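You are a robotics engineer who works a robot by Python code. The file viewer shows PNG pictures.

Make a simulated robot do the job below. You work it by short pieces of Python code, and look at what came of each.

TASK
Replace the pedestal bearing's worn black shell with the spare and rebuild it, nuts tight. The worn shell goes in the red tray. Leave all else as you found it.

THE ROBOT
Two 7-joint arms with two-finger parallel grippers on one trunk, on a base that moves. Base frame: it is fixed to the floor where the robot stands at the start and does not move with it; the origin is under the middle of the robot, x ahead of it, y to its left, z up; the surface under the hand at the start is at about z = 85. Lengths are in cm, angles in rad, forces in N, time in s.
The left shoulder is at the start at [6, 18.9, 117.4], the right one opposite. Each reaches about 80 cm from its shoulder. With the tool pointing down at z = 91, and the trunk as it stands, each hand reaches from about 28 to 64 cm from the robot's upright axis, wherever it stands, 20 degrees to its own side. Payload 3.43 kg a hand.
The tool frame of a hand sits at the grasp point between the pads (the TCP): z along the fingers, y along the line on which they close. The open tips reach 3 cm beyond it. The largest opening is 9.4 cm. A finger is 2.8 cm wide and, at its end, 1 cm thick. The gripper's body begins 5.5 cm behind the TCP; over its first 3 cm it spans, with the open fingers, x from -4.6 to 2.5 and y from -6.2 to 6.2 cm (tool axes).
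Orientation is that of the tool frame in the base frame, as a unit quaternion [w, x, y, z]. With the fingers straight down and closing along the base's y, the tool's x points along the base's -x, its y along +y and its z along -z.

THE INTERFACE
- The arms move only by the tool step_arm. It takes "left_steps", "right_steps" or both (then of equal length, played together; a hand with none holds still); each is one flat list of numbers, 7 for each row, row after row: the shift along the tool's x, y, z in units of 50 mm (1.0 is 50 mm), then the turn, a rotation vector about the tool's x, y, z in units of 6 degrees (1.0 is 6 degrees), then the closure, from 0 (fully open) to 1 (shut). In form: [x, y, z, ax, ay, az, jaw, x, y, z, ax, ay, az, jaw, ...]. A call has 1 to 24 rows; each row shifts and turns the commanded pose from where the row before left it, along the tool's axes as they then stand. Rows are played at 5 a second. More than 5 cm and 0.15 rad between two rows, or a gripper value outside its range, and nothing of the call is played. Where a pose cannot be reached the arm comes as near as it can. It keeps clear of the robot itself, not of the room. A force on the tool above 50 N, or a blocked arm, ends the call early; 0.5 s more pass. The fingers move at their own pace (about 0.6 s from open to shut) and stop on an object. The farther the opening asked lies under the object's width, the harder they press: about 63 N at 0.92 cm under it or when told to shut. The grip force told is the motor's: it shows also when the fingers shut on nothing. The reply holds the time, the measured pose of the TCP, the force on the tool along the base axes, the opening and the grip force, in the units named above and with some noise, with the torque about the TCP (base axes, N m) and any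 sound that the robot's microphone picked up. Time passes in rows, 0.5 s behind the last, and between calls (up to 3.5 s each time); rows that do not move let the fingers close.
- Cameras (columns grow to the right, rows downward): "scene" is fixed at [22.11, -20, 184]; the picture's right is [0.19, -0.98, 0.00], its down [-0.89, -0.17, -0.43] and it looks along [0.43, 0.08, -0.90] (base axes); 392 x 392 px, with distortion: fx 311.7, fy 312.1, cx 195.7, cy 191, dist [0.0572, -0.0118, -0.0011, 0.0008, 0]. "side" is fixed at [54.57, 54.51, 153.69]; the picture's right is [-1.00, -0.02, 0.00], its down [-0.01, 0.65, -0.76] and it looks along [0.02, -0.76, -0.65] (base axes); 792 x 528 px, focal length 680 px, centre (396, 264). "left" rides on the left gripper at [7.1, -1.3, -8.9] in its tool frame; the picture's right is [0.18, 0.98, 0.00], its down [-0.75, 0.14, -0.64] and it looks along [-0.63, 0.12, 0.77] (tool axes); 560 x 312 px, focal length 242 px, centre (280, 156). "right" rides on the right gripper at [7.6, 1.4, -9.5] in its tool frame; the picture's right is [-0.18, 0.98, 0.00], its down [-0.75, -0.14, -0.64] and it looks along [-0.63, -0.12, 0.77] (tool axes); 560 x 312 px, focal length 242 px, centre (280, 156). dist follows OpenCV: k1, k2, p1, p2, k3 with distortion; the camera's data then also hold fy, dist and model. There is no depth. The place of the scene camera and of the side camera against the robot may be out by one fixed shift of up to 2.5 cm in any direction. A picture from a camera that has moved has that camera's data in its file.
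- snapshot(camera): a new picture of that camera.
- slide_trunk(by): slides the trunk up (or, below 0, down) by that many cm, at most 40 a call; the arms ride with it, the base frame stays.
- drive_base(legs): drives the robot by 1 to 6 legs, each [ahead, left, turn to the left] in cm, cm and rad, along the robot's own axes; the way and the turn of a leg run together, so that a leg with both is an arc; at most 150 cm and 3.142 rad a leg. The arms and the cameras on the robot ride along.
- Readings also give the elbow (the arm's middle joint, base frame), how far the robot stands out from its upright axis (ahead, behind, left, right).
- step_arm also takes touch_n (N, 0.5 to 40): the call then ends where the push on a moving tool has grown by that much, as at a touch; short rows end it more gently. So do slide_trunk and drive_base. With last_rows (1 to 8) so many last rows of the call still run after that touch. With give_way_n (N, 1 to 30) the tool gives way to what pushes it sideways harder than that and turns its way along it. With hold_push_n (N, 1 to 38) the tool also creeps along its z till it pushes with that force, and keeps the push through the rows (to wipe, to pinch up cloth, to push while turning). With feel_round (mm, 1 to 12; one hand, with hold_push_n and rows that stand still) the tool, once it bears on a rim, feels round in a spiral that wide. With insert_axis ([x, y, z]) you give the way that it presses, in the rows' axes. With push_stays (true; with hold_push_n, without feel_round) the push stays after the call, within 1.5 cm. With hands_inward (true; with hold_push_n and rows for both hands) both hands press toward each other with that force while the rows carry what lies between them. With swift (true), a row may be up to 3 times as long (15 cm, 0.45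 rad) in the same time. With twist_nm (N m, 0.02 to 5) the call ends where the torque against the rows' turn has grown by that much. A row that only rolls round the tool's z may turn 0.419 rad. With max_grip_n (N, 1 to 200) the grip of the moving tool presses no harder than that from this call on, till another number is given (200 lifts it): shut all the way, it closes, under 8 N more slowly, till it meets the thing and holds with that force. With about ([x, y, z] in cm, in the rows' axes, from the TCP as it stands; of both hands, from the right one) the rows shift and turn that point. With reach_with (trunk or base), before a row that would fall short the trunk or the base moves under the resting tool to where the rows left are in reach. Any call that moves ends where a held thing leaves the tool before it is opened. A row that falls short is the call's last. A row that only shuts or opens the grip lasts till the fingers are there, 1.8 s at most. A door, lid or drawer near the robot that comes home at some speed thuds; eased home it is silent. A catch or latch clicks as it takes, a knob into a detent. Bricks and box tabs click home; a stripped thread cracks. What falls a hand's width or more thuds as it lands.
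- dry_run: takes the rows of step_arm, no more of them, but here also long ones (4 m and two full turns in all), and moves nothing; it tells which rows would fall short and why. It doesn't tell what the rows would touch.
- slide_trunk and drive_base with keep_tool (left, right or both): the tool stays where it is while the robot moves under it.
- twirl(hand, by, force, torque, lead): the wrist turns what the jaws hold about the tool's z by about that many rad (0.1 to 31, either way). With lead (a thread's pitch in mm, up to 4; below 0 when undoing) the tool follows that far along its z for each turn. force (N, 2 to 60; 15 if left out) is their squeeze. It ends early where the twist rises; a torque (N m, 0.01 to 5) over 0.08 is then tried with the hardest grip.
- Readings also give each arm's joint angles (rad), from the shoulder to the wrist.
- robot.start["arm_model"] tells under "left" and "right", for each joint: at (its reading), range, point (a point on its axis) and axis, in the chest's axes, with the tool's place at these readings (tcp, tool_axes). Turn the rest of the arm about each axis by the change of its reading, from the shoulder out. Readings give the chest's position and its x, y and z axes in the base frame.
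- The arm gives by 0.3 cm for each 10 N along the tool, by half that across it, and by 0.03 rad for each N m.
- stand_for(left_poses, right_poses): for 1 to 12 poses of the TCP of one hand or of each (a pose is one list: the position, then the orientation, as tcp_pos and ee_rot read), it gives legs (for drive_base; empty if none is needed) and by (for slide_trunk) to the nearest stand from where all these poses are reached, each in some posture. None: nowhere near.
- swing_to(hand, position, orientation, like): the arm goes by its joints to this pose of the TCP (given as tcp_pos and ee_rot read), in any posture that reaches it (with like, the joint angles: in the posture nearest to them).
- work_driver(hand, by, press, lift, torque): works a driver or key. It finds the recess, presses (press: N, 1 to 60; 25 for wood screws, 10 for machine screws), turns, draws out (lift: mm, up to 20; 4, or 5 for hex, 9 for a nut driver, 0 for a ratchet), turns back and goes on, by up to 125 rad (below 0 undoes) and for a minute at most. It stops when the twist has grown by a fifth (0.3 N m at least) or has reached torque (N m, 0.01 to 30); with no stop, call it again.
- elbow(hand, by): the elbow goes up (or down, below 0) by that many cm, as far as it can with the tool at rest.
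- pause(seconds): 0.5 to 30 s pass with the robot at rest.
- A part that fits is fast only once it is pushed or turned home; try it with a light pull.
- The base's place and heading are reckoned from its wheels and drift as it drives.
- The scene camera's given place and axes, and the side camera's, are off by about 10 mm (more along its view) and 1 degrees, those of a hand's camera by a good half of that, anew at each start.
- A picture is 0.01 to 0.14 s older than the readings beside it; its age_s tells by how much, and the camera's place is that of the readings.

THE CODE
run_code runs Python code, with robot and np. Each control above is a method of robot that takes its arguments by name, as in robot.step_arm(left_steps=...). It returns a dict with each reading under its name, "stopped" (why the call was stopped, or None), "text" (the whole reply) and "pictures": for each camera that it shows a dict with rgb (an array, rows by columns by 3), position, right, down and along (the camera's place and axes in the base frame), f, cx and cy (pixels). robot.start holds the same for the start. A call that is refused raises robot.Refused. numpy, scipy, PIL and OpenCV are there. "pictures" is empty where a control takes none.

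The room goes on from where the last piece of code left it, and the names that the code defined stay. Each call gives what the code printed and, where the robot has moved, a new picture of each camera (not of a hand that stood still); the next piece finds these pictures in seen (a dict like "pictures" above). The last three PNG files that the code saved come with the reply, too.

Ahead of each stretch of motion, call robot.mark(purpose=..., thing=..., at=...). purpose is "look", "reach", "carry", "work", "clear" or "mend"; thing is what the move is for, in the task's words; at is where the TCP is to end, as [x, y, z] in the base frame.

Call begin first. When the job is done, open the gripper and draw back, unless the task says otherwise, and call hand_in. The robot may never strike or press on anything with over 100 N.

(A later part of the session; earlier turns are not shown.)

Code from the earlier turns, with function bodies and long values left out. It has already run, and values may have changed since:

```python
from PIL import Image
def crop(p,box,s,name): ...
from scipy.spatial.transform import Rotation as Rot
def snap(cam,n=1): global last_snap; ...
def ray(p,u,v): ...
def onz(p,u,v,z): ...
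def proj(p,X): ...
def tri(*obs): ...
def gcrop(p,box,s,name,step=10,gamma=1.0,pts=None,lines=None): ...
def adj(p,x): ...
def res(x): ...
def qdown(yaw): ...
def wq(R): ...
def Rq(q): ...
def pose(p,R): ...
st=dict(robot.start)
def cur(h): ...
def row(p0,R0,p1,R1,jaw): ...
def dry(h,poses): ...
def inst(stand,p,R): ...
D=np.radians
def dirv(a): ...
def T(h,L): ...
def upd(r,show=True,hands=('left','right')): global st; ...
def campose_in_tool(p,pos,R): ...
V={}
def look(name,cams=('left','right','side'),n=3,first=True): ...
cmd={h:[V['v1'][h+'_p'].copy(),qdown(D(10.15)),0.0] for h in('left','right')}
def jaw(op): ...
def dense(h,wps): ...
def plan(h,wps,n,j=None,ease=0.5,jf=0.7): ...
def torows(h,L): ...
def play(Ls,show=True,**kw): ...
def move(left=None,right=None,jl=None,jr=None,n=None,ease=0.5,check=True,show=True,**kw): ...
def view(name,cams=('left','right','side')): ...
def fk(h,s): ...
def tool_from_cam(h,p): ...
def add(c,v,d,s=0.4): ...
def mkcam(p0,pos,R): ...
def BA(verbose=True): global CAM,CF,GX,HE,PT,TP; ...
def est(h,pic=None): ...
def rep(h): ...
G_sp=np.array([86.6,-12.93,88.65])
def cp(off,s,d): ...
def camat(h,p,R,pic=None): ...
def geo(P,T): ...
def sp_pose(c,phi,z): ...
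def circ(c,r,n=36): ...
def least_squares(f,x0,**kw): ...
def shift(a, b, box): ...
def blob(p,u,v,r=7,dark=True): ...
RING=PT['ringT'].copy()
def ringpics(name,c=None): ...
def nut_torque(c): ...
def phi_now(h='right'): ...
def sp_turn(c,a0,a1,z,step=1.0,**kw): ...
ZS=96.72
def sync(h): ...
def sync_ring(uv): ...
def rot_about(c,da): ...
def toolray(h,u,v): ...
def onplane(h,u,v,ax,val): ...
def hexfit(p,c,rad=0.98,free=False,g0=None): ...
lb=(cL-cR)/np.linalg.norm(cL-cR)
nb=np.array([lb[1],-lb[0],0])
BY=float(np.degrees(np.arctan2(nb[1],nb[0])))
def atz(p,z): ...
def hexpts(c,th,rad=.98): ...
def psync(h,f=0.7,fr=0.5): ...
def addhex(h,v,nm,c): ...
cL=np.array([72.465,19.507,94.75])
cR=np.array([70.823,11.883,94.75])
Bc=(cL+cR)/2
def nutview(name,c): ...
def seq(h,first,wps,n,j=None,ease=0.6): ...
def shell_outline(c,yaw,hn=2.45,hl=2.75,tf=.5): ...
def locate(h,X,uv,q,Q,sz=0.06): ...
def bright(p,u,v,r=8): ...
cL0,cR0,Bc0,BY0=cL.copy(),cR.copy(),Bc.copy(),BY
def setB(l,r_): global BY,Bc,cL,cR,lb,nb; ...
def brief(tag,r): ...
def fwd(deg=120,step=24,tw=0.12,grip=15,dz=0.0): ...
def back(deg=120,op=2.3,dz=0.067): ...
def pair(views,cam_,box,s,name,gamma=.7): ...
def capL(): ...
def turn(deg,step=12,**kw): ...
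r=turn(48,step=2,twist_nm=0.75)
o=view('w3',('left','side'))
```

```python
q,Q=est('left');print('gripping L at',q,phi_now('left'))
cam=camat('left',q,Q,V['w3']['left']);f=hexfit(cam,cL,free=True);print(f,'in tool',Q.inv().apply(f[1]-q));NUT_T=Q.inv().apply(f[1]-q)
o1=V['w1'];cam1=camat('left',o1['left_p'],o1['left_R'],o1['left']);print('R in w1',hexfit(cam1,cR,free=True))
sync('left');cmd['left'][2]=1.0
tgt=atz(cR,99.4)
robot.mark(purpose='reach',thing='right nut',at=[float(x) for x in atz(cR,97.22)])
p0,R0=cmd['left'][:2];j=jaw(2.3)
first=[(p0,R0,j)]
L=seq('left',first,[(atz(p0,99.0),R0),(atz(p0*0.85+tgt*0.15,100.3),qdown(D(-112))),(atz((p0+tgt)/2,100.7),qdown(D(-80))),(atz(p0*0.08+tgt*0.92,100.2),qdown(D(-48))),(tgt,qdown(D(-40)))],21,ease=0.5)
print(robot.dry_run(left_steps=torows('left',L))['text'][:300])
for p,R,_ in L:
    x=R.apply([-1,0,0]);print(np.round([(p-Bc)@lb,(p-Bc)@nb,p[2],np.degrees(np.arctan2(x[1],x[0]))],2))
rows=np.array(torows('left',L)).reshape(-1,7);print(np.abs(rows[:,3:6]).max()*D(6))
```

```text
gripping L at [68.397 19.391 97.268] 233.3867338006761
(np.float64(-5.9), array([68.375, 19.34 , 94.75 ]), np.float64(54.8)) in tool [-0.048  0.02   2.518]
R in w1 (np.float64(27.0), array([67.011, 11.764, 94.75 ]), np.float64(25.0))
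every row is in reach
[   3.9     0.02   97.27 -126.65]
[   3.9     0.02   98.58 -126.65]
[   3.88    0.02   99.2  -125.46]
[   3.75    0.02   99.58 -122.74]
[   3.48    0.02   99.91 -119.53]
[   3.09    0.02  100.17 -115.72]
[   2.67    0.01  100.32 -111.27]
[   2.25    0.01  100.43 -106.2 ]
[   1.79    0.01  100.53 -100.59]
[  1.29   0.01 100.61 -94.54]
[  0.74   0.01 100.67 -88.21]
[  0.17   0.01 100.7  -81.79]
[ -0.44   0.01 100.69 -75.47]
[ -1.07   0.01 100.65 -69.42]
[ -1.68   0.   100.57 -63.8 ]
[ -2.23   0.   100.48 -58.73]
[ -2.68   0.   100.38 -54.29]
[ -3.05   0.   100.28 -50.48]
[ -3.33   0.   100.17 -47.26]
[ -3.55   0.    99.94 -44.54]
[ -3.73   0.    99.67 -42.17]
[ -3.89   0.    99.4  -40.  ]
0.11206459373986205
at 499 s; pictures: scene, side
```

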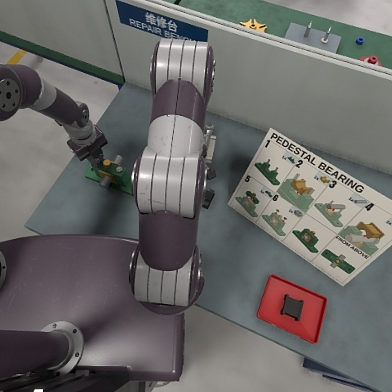

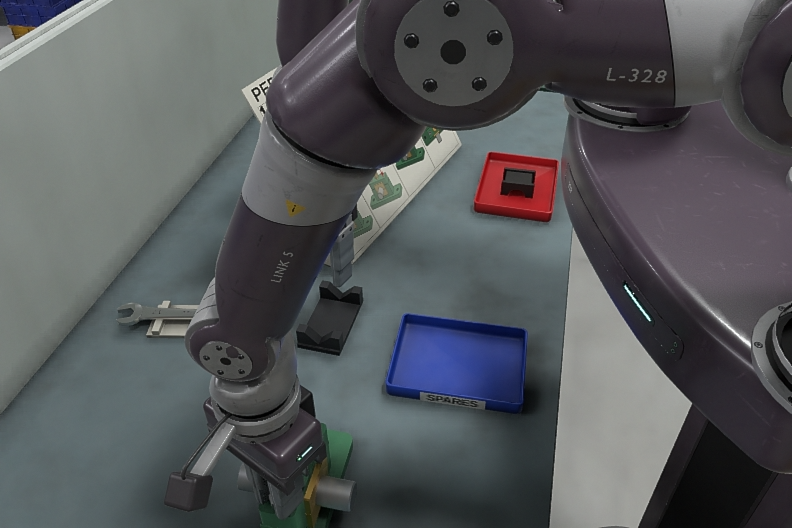

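```python
L=seq('left',first,[(atz(p0,99.0),R0),(atz(p0*0.85+tgt*0.15,100.3),qdown(D(-112))),(atz((p0+tgt)/2,100.7),qdown(D(-80))),(atz(p0*0.08+tgt*0.92,100.2),qdown(D(-48))),(tgt,qdown(D(-40)))],17,ease=0.5)
r=play({'left':L})
o,cam,f=nutview('w4',cR)
print(capL(),shift(V['w2']['side'],o['side'],(300,470,356,520)))
```

```text
t 503.6 stopped: None
  left [66.75 11.7  99.37] yaw -41.1 z [-0.002  0.001] F [-0.3, -0.5, -0.2] T [0.01, -0.01, -0.02] open 2.29 grip 0.0
  > left joints allow a turn about the tool's z of: [2.443, -3.316]
   meas-cmd left [-0.19 -0.04 -0.03] [ 0.001  0.002 -0.019]
  est left [66.702 11.716 99.404] est-cmd [-0.238 -0.024  0.004] [ 0.003  0.003 -0.019]
(np.float64(27.4), array([66.963, 11.703, 94.75 ]), np.float64(37.2)) in tool [-0.225  0.163  4.654]
[-0.056  0.752  0.963] [ 0.203 -0.043  0.946]
at 504 s; pictures: scene, left, side, a.png, c.png
```

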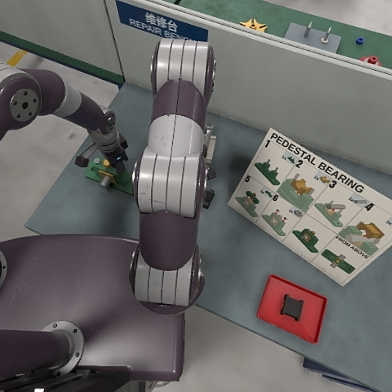

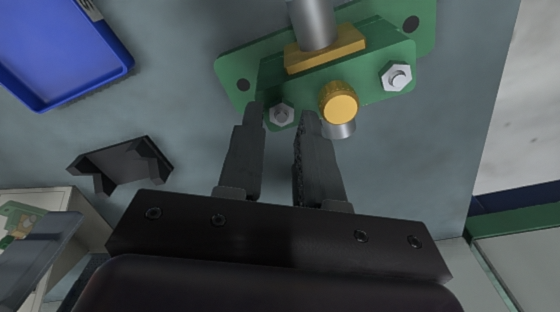

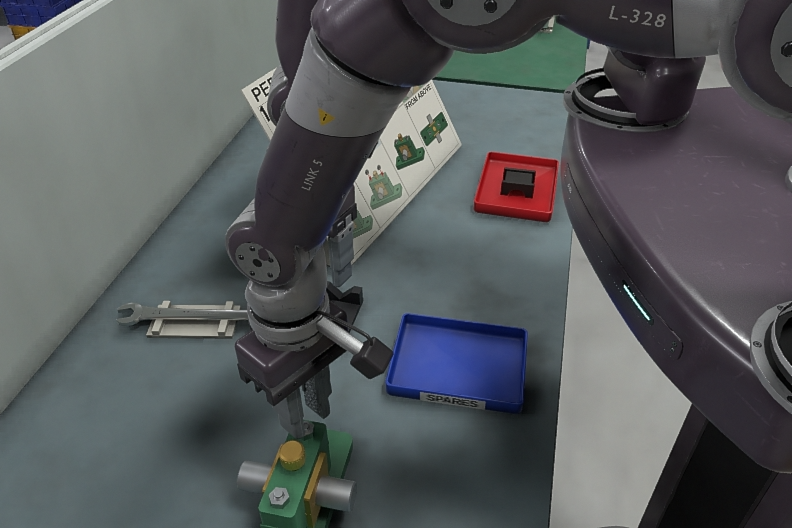

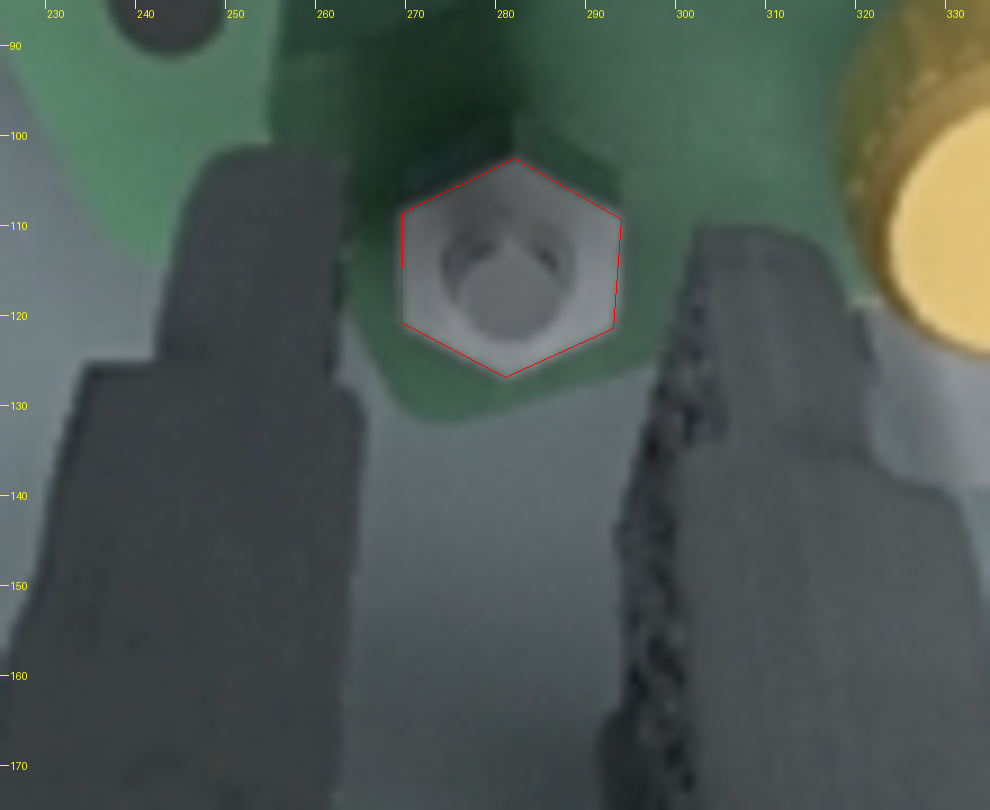

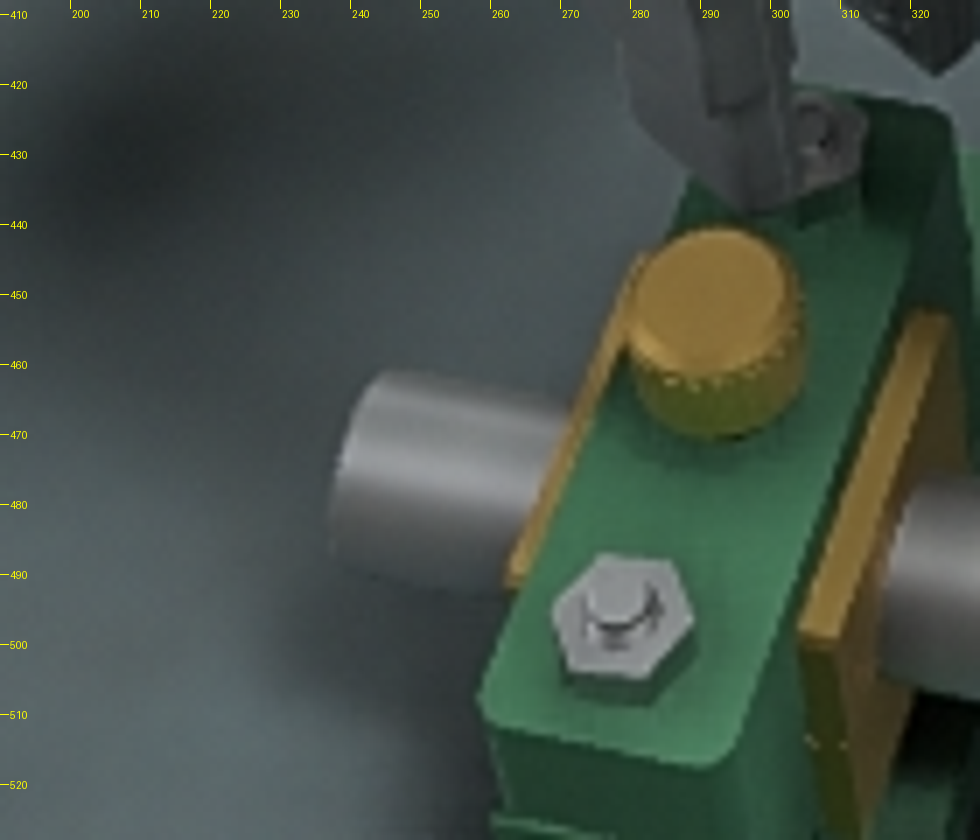

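```python
psync('left',0.85,0.9)
tg=np.array([66.96,11.73,97.25]);Rg=qdown(D(-33))
r=move(left=[(atz(tg,98.5),Rg),(tg,Rg)],n=5,touch_n=8)
if not r['stopped']:
    o,cam,f=nutview('w5',cR)
```

```text
t 505.2 stopped: None
  left [67.05 11.63 97.28] yaw -33.1 z [ 0.002 -0.001] F [-0.7, -0.7, -0.5] T [-0.02, -0.01, 0.01] open 2.29 grip 0.1
  > left joints allow a turn about the tool's z of: [2.618, -3.316]
   meas-cmd left [ 0.09 -0.1   0.03] [-0.001 -0.002 -0.002]
  est left [67.057 11.688 97.228] est-cmd [ 0.097 -0.042 -0.022] [ 0.001  0.001 -0.001]
(np.float64(-31.2), array([67.05 , 11.664, 94.75 ]), np.float64(44.9)) in tool [-0.009 -0.025  2.478]
at 505 s; pictures: scene, left, side, a.png, c.png
```

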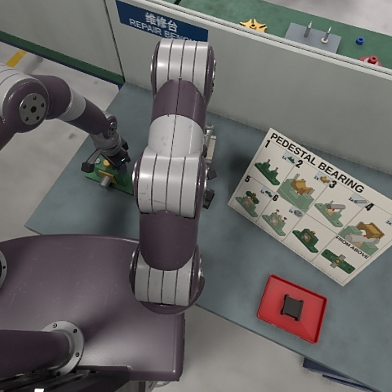

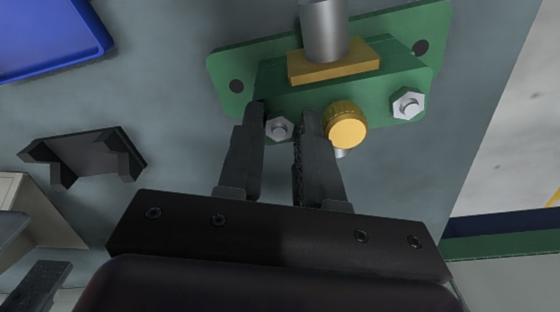

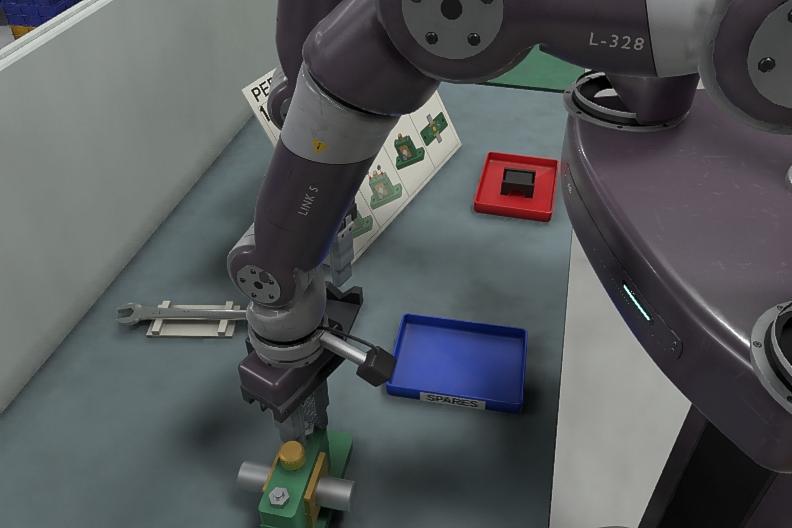

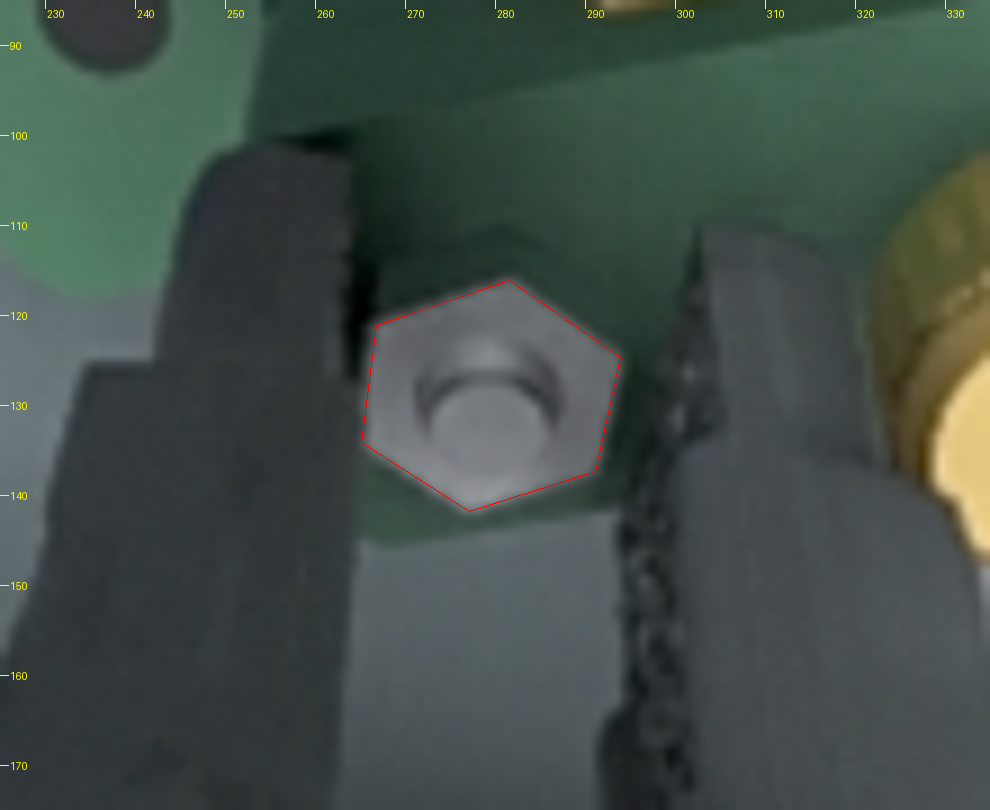

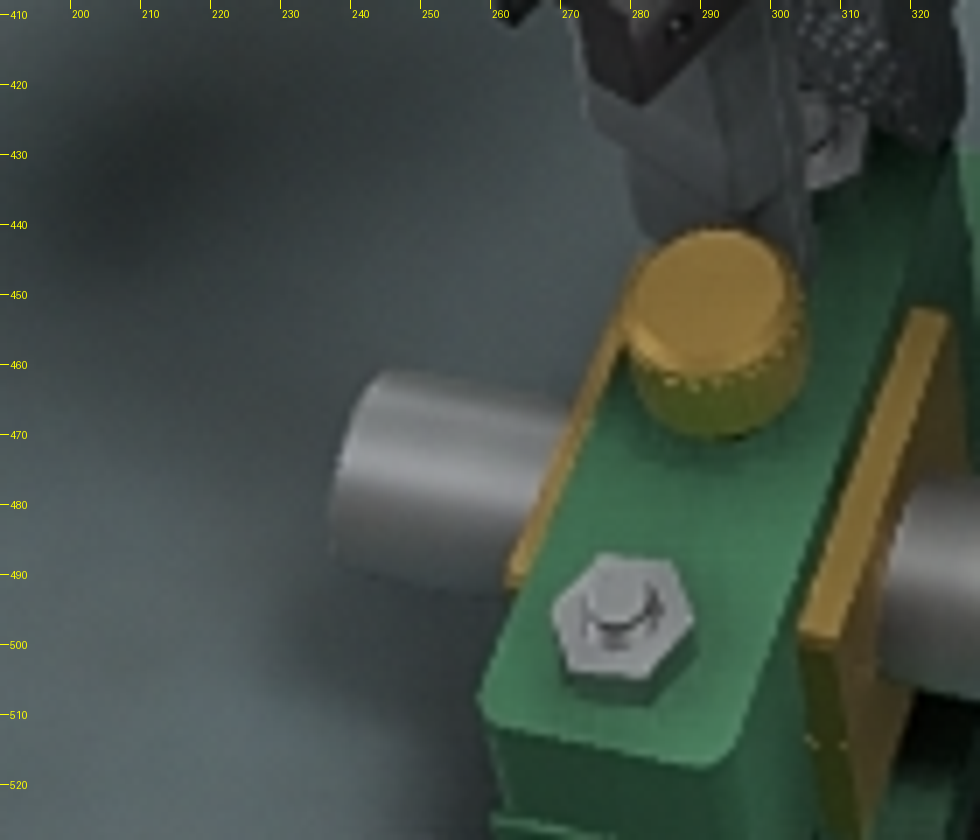

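```python
robot.mark(purpose='work',thing='right nut',at=[67.0,11.7,97.25])
r=robot.step_arm(left_steps=[0,0,0,0,0,0,1.0]+[0,0,0,0,0,4/6,1.0]*8,twist_nm=0.8,max_grip_n=200);cmd['left'][2]=1.0;brief('snug',r)
o=view('w6',('left','side'))
print(capL(),shift(V['w5']['side'],o['side'],(300,470,356,520)))
gcrop(o['left'],(170,30,410,200),6,'a.png',gamma=0.7)
```

```text
snug [67.03 11.72 97.17] yaw 295.6 F [-1.7, 1.0, 0.1] T [-0.01, 0.1, 0.32] open 1.58 62.8 []
[-0.159  0.797  0.963] [-0.032  0.457  0.953]
at 508 s; pictures: scene, left, side, a.png
```

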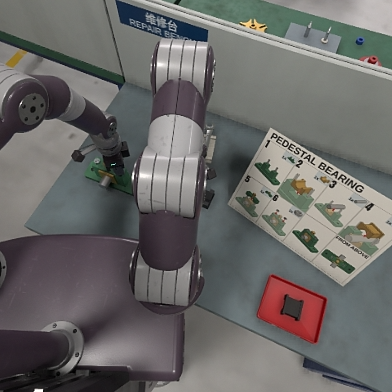

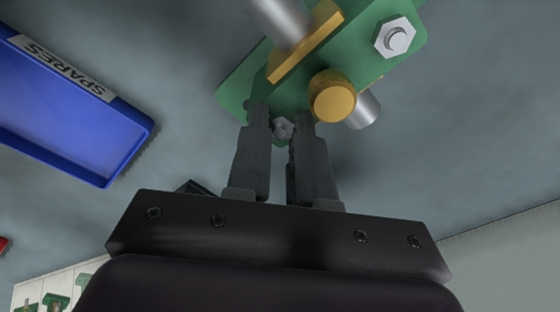

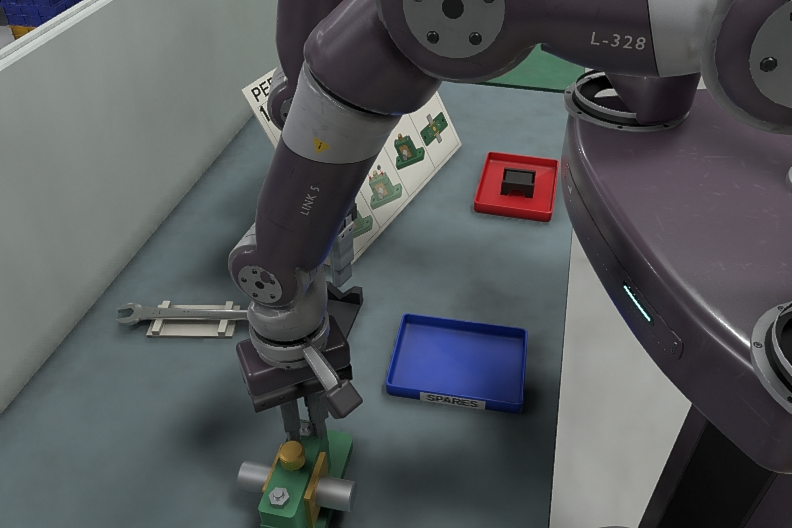

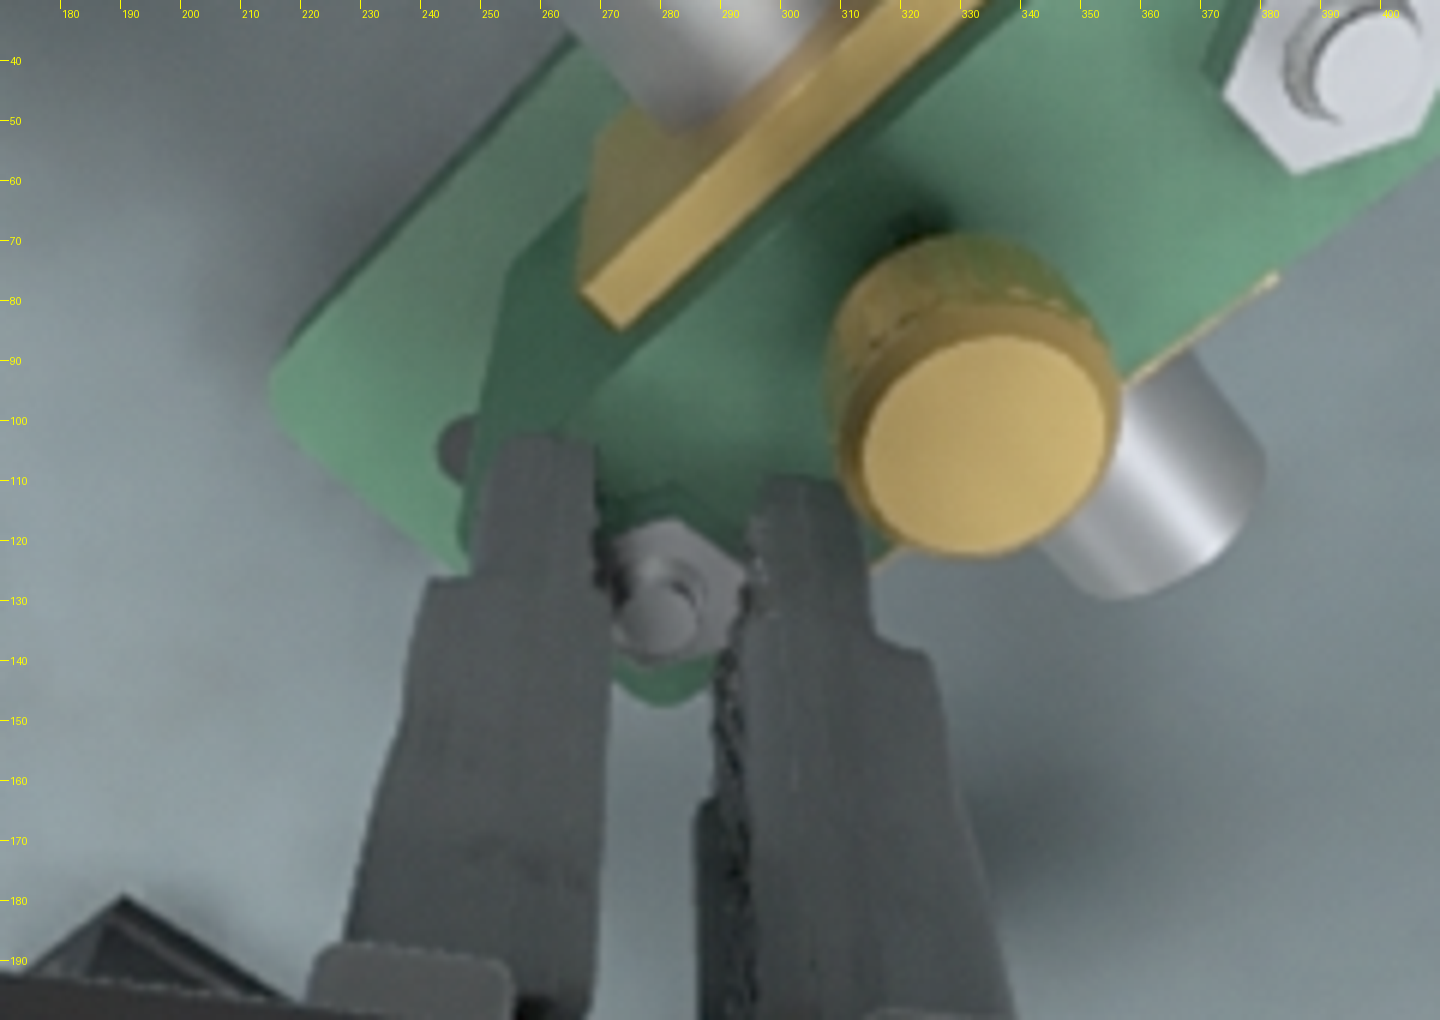

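```python
r=turn(48,step=3,twist_nm=0.6)
o=view('w7',('left','side'))
print(capL(),shift(V['w5']['side'],o['side'],(330,430,356,470)),shift(V['w5']['side'],o['side'],(335,475,360,515)))
gcrop(o['left'],(170,30,410,200),6,'a.png',gamma=0.7)
```

```text
turn [66.99 11.73 97.15] yaw 247.8 F [-4.2, -3.6, 0.1] T [0.04, 0.39, 0.51] open 1.59 63.4 []
[-0.238  0.82   0.956] [ 0.223 -0.493  0.991] [-0.074  0.24   0.999]
at 511 s; pictures: scene, left, side, a.png
```

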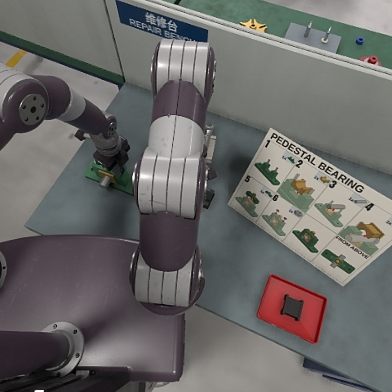

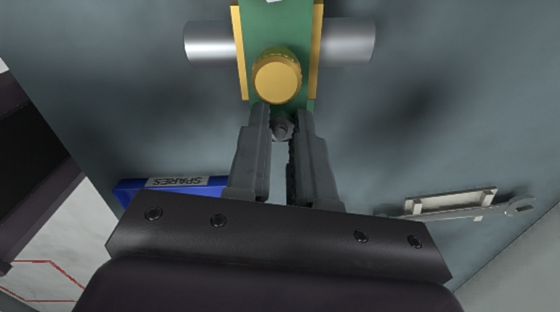

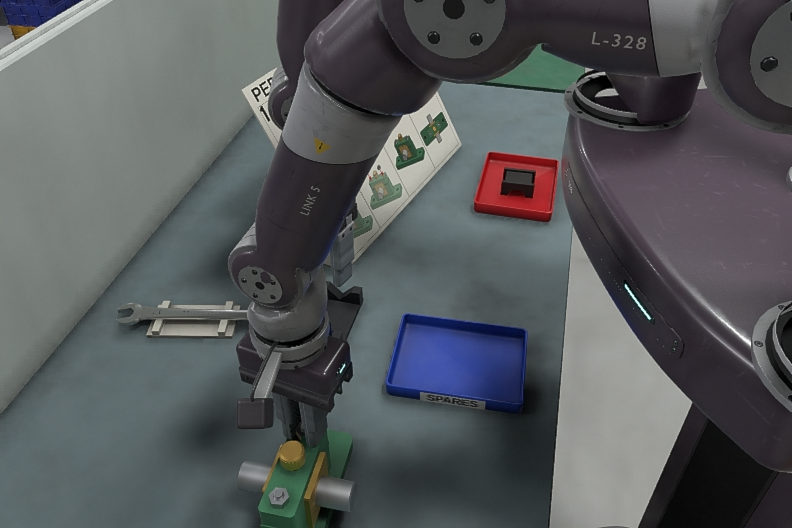

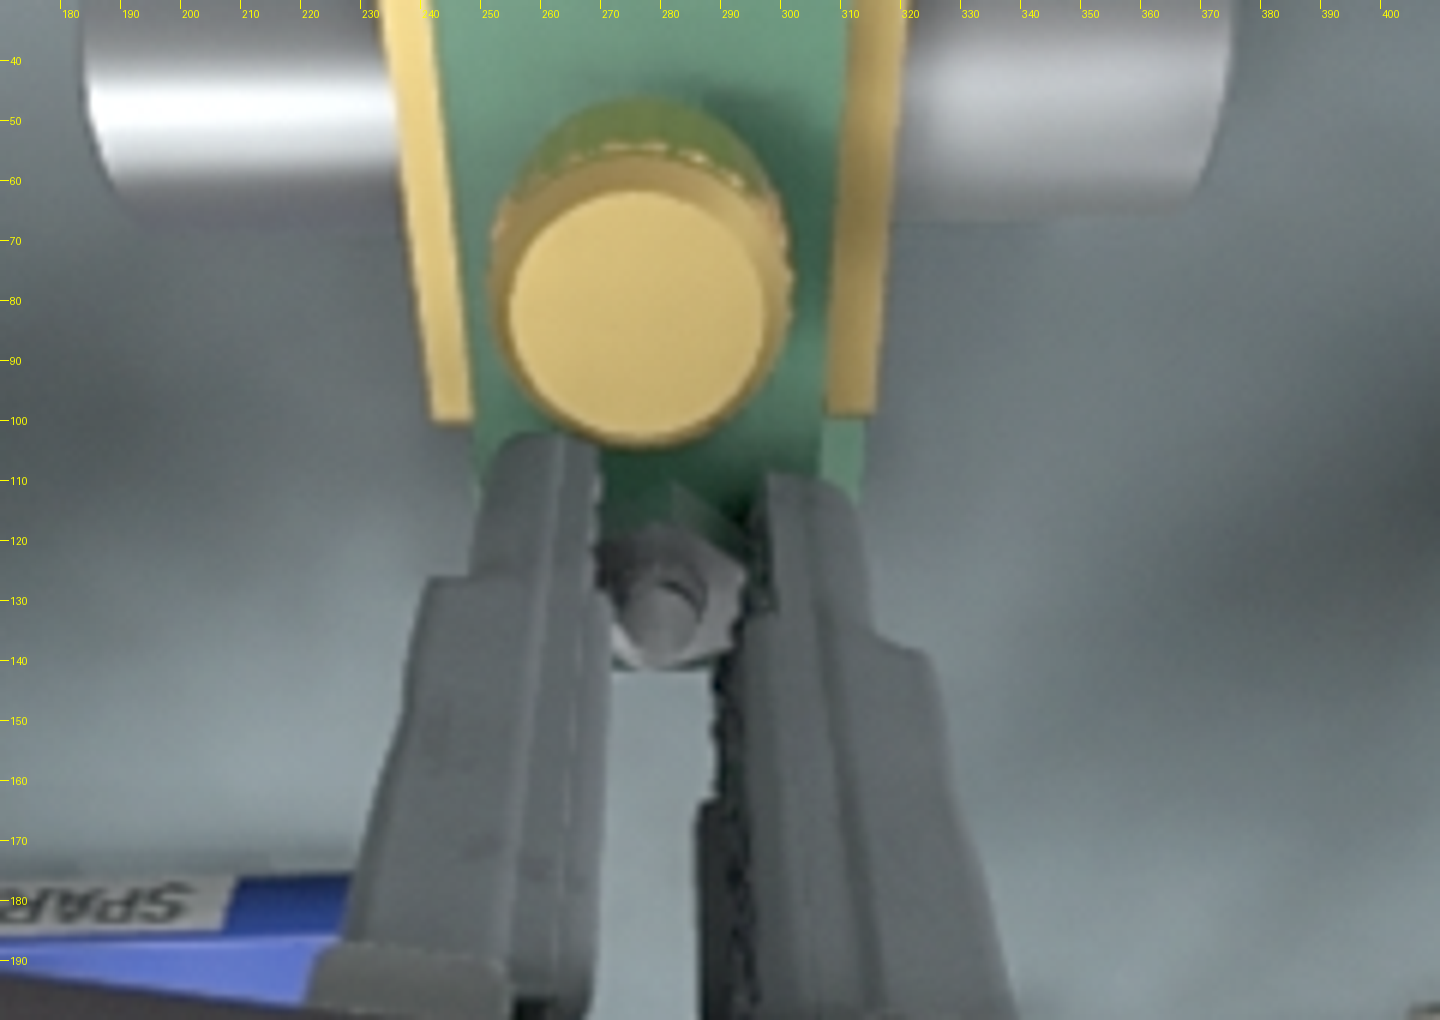

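```python
def turn2(deg,step=3,relief=0.8,**kw):
    # tighten, easing the side load read last and following the thread down
    n=int(np.ceil(abs(deg)/step-1e-6));p,R=cur('left');F=np.array(st['left_force']);T=np.array(st['left_wrist_torque'])
    d=np.array([F[0]*.015,F[1]*.015,0])*relief;w=np.array([T[0],T[1],0])*0.015*relief
    rows=[];p0,R0=p,R
    for i in range(1,n+1):
        k=min(1,i/3);p1=p+d*k;R1=Rot.from_rotvec(w*k)*R*Rot.from_rotvec([0,0,D(deg*i/n)]);rows+=row(p0,R0,p1,R1,1.0);p0,R0=p1,R1
    r=robot.step_arm(left_steps=rows,**kw);brief('turn',r);return r
r=turn2(42,twist_nm=0.6)
o=view('w8',('left','side'))
print(capL(),shift(V['w5']['side'],o['side'],(330,430,356,470)),shift(V['w5']['side'],o['side'],(335,475,360,515)))
gcrop(o['left'],(170,30,410,200),6,'a.png',gamma=0.7)
```

```text
turn [66.85 11.65 97.29] yaw 206.0 F [-1.9, 1.4, 0.2] T [-0.05, -0.01, 0.63] open 1.77 63.0 []
[-0.418  0.768  0.958] [ 0.192 -0.329  0.99 ] [-0.157  0.234  0.998]
at 515 s; pictures: scene, left, side, a.png
```

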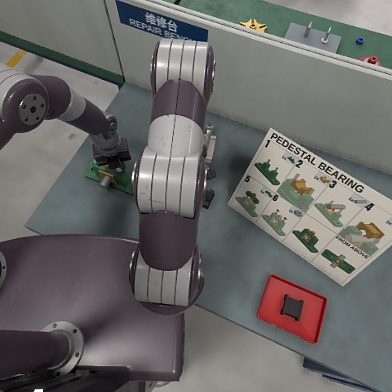

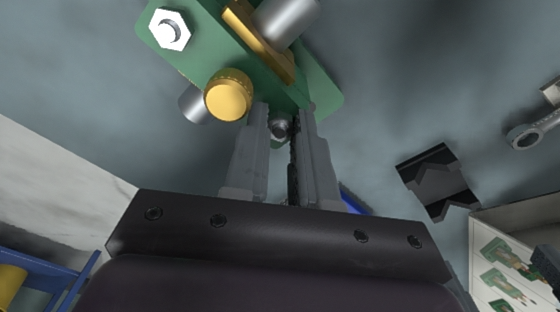

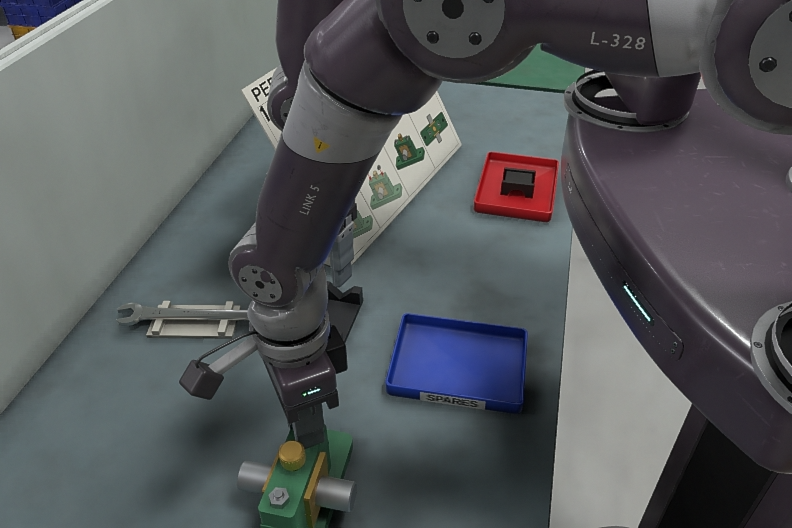

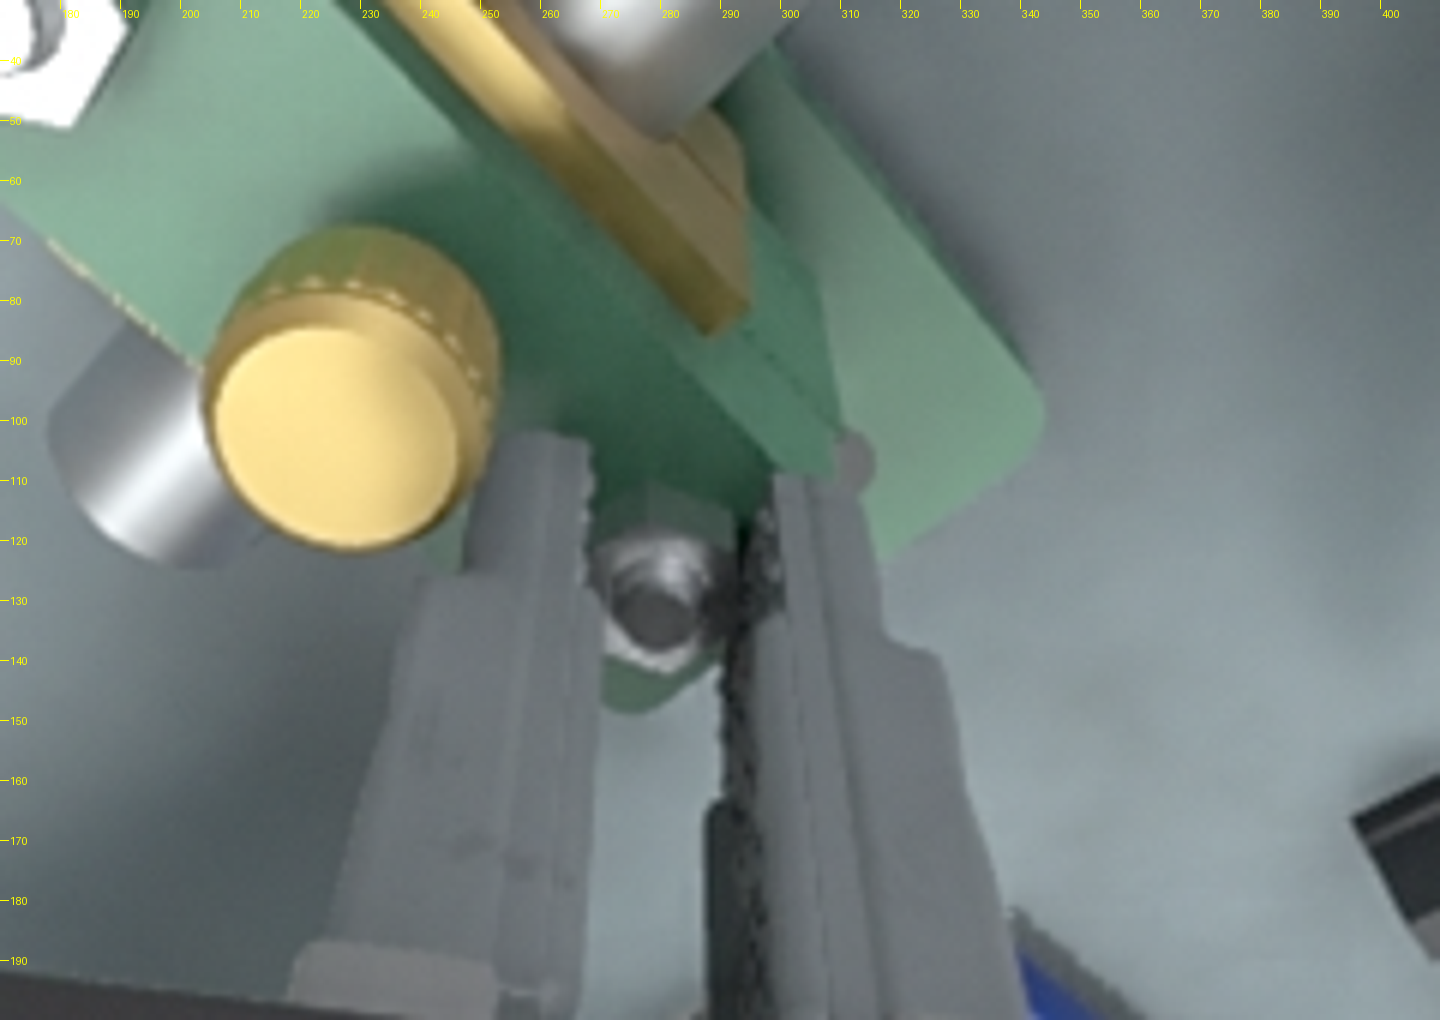

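```python
for k,o in V.items():
    try:
        x=o['left_R'].apply([-1,0,0]);xr=o['right_R'].apply([-1,0,0])
        print(k,o['left_p'].round(1),round(np.degrees(np.arctan2(x[1],x[0]))),o['left_R'].apply([0,0,1]).round(2),'|',o['right_p'].round(2),round(np.degrees(np.arctan2(xr[1],xr[0]))),round(o['right_open'],2))
    except Exception as e: print(k,'?')
def dry(h,poses):
    L=[(np.array(p,float),R,cmd[h][2]) for p,R in poses]
    t=robot.dry_run(**{h+'_steps':torows(h,L)})['text'];return t[:500]
print(dry('right',[sp_pose(cR,a,96.72) for a in (41,11,-19,-49,-79,-109,-130)]))
print(dry('right',[sp_pose(cL,a,z) for a,z in ((-6,100.5),(24,100.5),(54,100.5),(54,96.72),(24,96.72),(-6,96.72),(-36,96.72),(-60,96.72))]))
print(G_sp,RING,ZS)
```

```text
v1 [ 58.4  38.6 125.3] 10 [-0. -0. -1.] | [ 59.2    1.26 123.09] 10 9.42
v2 [ 57.9  36.6 106.3] -45 [ 0.24 -0.24 -0.94] | [ 79.18 -11.96  99.91] 0 6.49
v0 [ 39.8  28.1 113.3] 0 [-0.  0. -1.] | [ 33.96  -8.63 111.09] 0 9.4
v3 [ 57.9  36.6 106.3] -45 [ 0.24 -0.24 -0.94] | [ 86.58 -12.96  88.61] 0 3.7
v4 [ 57.9  36.6 106.3] -45 [ 0.24 -0.24 -0.94] | [ 86.64 -13.01  88.75] 0 1.66
v5 [ 57.9  36.9 106.2] -45 [ 0.24 -0.24 -0.94] | [ 65.93   8.13 102.59] 120 1.66
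v6 [ 57.9  36.9 106.2] -45 [ 0.24 -0.24 -0.94] | [63.62 21.9  98.07] 168 1.66
v7 [ 57.9  36.9 106.2] -45 [ 0.24 -0.24 -0.94] | [63.22 21.37 97.54] 168 1.66
v8 [ 57.9  36.9 106.2] -45 [ 0.24 -0.24 -0.94] | [63.07 21.53 96.78] 168 1.66
v9 [ 57.9  36.9 106.2] -45 [ 0.24 -0.24 -0.94] | [62.95 19.46 96.68] 180 1.66
v10 [ 57.9  36.9 106.2] -45 [ 0.24 -0.24 -0.94] | [61.7  13.95 97.55] 169 1.66
v11 [ 57.9  36.9 106.2] -45 [ 0.24 -0.24 -0.94] | [61.7  13.69 97.6 ] 168 1.66
v12 [ 57.9  36.9 106.2] -45 [ 0.24 -0.24 -0.94] | [61.59 13.68 96.8 ] 168 1.66
v13 [ 58.   36.8 106.1] -45 [ 0.24 -0.24 -0.94] | [61.36 11.84 96.85] 180 1.66
v14 [ 72.6  19.2 100.4] -3 [-0.    0.01 -1.  ] | [ 86.61 -13.19  89.66] 0 1.66
v15 [ 72.6  19.2 100.4] -3 [-0.  0. -1.] | [ 86.61 -12.9   88.64] 0 1.7
v16 [72.2 19.5 97.2] -3 [-0. -0. -1.] | [ 67.26 -10.25 100.1 ] 60 6.57
v17 [72.3 19.4 97.7] -1 [ 0.01 -0.   -1.  ] | [ 67.26 -10.25 100.09] 60 6.57
v18 [72.5 19.7 98.2] 0 [ 0.  0. -1.] | [ 67.26 -10.24 100.1 ] 60 6.57
v19 [62. 25. 88.] -2 [ 0.   -0.01 -1.  ] | [ 67.26 -10.22 100.1 ] 60 6.57
v20 [71.  11.6 99.8] -2 [-0.  0. -1.] | [ 67.27 -10.27 100.09] 60 6.57
v21 [70.8 11.8 97.2] 7 [ 0.01  0.   -1.  ] | [ 67.25 -10.28 100.1 ] 60 6.57
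v22 [70.9 11.9 98. ] 139 [-0.  0. -1.] | [ 67.22 -10.26 100.1 ] 60 6.57
v23 [70.9 12.  98.2] 130 [-0.01 -0.   -1.  ] | [ 67.27 -10.26 100.09] 60 6.57
v24 [60.5 19.  88. ] -2 [ 0.  0. -1.] | [ 67.27 -10.25 100.09] 60 6.57
v25 [71.6 15.8 97.8] -12 [ 0. -0. -1.] | [ 67.27 -10.25 100.09] 60 6.57
cap_grip [71.6 15.8 97.8] -12 [-0.   -0.01 -1.  ] | [ 67.26 -10.22 100.1 ] 60 6.57
v26 [ 71.9  15.7 102.2] -12 [-0. -0. -1.] | [ 67.28 -10.24 100.09] 60 6.57
v27 [ 55.5  30.  101.9] -12 [-0. -0. -1.] | [71.64 15.78 99.34] 78 6.57
v28 [ 55.5  30.  101.9] -12 [-0. -0. -1.] | [71.7  15.73 95.17] 78 6.57
sh_grip [ 55.5  30.  101.9] -12 [-0. -0. -1.] | [71.61 15.69 95.13] 78 4.8
v29 [ 55.5  30.  101.9] -12 [-0. -0. -1.] | [71.69 15.52 97.5 ] 78 4.8
v30 [ 55.6  29.8 102.1] -12 [-0. -0. -1.] | [50.09 -5.7  93.11] -9 6.59
v31 [ 55.6  29.8 102.1] -12 [-0. -0. -1.] | [50.26 -5.81 89.93] -9 4.77
v32 [ 55.7  29.9 102. ] -12 [-0. -0. -1.] | [71.44 15.8  97.32] 78 4.77
v33 [ 55.7  29.8 102. ] -12 [-0. -0. -1.] | [71.58 15.95 94.98] 78 4.77
v34 [ 71.7  15.6 102. ] -12 [-0. -0. -1.] | [ 68.11 -10.54 100.11] 60 6.38
v35 [71.7 15.7 99.4] -12 [-0. -0. -1.] | [ 68.11 -10.54 100.11] 60 6.38
v36 [71.7 15.5 99.2] -12 [-0.  0. -1.] | [ 68.15 -10.53 100.1 ] 60 6.38
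v37 [71.8 15.8 97.9] -12 [-0. -0. -1.] | [ 68.09 -10.55 100.12] 60 6.38
v38 [60.4 19.2 89.7] -3 [-0.   -0.01 -1.  ] | [ 68.09 -10.54 100.12] 60 6.38
v39 [60.4 18.9 88.2] -2 [-0. -0. -1.] | [ 68.09 -10.54 100.12] 60 6.38
v40 [70.7 12.  99.4] -2 [-0. -0. -1.] | [ 68.1  -10.56 100.12] 60 6.38
v41 [71.  11.8 98.6] -2 [-0. -0. -1.] | [ 68.1  -10.56 100.12] 60 6.38
v42 [70.9 11.8 98. ] -2 [-0. -0. -1.] | [ 68.08 -10.59 100.12] 60 6.38
v43 [70.9 11.9 99.8] 19 [ 0.  0. -1.] | [ 68.07 -10.53 100.09] 60 6.38
v44 [67.1 11.7 99.8] 139 [ 0.   -0.01 -1.  ] | [ 68.06 -10.55 100.09] 60 6.38
v45 [66.9 11.7 97.6] 140 [ 0. -0. -1.] | [ 68.07 -10.55 100.09] 60 6.38
v46 [66.9 11.8 97.4] 140 [ 0.01 -0.   -1.  ] | [ 67.93 -10.42 100.13] 60 6.38
v47 [66.8 11.8 97.3] 93 [ 0.  0. -1.] | [ 67.92 -10.42 100.14] 60 6.38
v48 [66.9 11.7 97.4] 140 [ 0. -0. -1.] | [ 67.95 -10.42 100.12] 60 6.38
v49 [61.9 25.  89.4] -2 [ 0.  0. -1.] | [ 67.94 -10.37 100.14] 60 6.38
v50 [62.  24.9 88.2] -2 [ 0.  0. -1.] | [ 67.91 -10.38 100.15] 60 6.38
v51 [68.2 19.2 99.3] -41 [ 0. -0. -1.] | [ 67.92 -10.39 100.14] 60 6.38
v52 [68.5 19.4 98.1] -41 [-0. -0. -1.] | [ 67.91 -10.43 100.14] 60 6.38
v53 [68.5 19.2 97.3] -41 [ 0.  0. -1.] | [ 68.   -10.48 100.2 ] 60 6.38
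v54 [68.4 19.4 97.2] -45 [-0. -0. -1.] | [ 68.03 -10.47 100.18] 60 6.38
w1 [68.4 19.4 97.2] -45 [-0. -0. -1.] | [ 68.03 -10.47 100.18] 60 6.38
w2 [68.4 19.4 97.2] -80 [-0.  0. -1.] | [ 68.03 -10.46 100.18] 60 6.38
w3 [68.4 19.4 97.2] -127 [-0. -0. -1.] | [ 67.99 -10.48 100.19] 60 6.38
w4 [66.8 11.7 99.4] -41 [-0.  0. -1.] | [ 68.04 -10.52 100.17] 60 6.38
w5 [67.  11.6 97.3] -33 [ 0. -0. -1.] | [ 68.05 -10.51 100.16] 60 6.38
w6 [67.  11.7 97.2] -64 [-0. -0. -1.] | [ 68.03 -10.48 100.18] 60 6.38
w7 [67.  11.7 97.2] -112 [-0. -0. -1.] | [ 67.99 -10.54 100.18] 60 6.38
w8 [66.8 11.6 97.3] -154 [-0.  0. -1.] | [ 68.02 -10.48 100.18] 60 6.38
right hand would fall short: row 1, 2, 3, 4, 5, 6, 7 (row 1: the arm would meet the other arm; short by 12.9 cm and 0.14 rad; the last pose is in reach with the trunk moved by 5.0 cm; with reach_with the robot looks for a place from which the rows are in reach)
right hand would fall short: row 1, 2, 3, 4, 5, 6, 7, 8 (row 1: the arm would meet the other arm; short by 11.3 cm and 0.419 rad; no clear posture reaches the last pose from here; it does with the base 0.0 cm ahead and 10.0 to the left; it does with the tool turned by [0.07, 0.244, 0.0] rad about the base axes; with reach_with the robot looks for a place from which the rows are in reach)
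[ 86.6  -12.93  88.65] [ 9.398 -0.02   1.68 ] 96.72
at 515 s; pictures: scene, side
```

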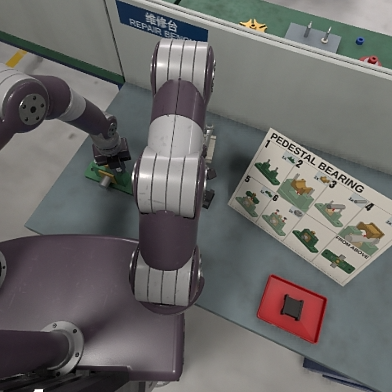

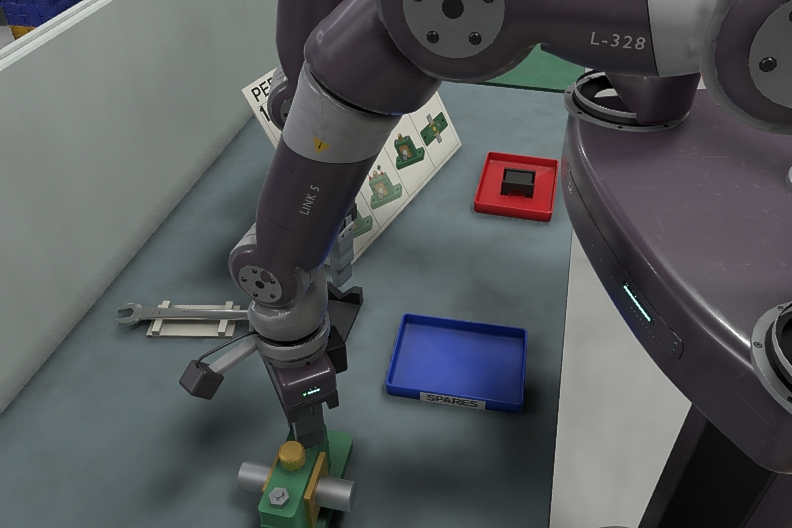

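```python
def dry2(Lp,Rp):
    n=max(len(Lp),len(Rp));Lp=Lp+[Lp[-1]]*(n-len(Lp));Rp=Rp+[Rp[-1]]*(n-len(Rp))
    f=lambda h,P:torows(h,[(np.array(p,float),R,0.5) for p,R in P])
    return robot.dry_run(left_steps=f('left',Lp),right_steps=f('right',Rp))['text'][:700]
sync('left');cmd['left'][2]=1.0
def obs(p,yaw,tilt):return np.array(p,float),Rot.from_rotvec(-dirv(yaw+90)*D(tilt))*qdown(D(yaw))
OBS=obs((56,32,103),-55,22);print(OBS[1].apply([0,0,1]))
c=camat('left',*OBS);print(proj(c,np.array([cL,cR])),np.linalg.norm(c['position']-cL),np.linalg.norm(c['position']-cR))
c5=camat('left',V['v5']['left_p'],V['v5']['left_R']);print(proj(c5,np.array([atz(cL0,94.75),atz(cR0,94.75)])))
above=(np.array([86.5,-12.9,94]),qdown(0))
print(dry2([OBS],[above]+[sp_pose(cR,a,96.72) for a in (11,-19,-49,-79,-109,-130)]))
print(dry2([OBS],[above]+[sp_pose(cL,a,z) for a,z in ((-6,100.5),(24,100.5),(54,100.5),(54,96.72),(24,96.72),(-6,96.72),(-36,96.72),(-60,96.72))]))
HOLD=(atz(Bc+10.0*lb,88.5),Rot.from_rotvec(-nb*D(18))*qdown(D(BY-90)));print(HOLD[1].apply([0,0,1]),lb)
print(dry2([OBS,HOLD],[above,above]+[sp_pose(cR,a,96.72) for a in (11,-19,-49,-79,-109,-130)]))
print(dry2([OBS,HOLD],[above,above]+[sp_pose(cL,a,z) for a,z in ((-60,100.5),(-36,100.5),(-6,100.5),(24,100.5),(24,96.72),(-6,96.72),(-36,96.72),(-60,96.72))]))
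Image.fromarray(V['v11']['left']['rgb']).resize((1680,936),Image.BICUBIC).save('b.png')
```

```text
[ 0.215 -0.307 -0.927]
[[284.524 163.602]
 [242.527 173.942]] 32.865762849118695 37.54126923062497
[[248.696 160.503]
 [208.966 166.802]]
every row is in reach
right hand would fall short: row 3, 4, 5, 6 (row 3: joint 6 at its end (1 is at the shoulder); short by 1.8 cm and 0.192 rad; no clear posture reaches the last pose from here; it does with the base 0.0 cm ahead and 10.0 to the left; it does with the tool turned by [0.07, 0.244, 0.0] rad about the base axes; with reach_with the robot looks for a place from which the rows are in reach)
[-0.057 -0.304 -0.951] [0.185 0.983 0.   ]
every row is in reach
right hand would fall short: row 6, 7 (row 6: joint 6 at its end (1 is at the shoulder); short by 1.8 cm and 0.192 rad; no clear posture reaches the last pose from here; it does with the base 0.0 cm ahead and 10.0 to the left; it does with the tool turned by [0.07, 0.244, 0.0] rad about the base axes; with reach_with the robot looks for a place from which the rows are in reach)
at 515 s; pictures: scene, side, b.png
```

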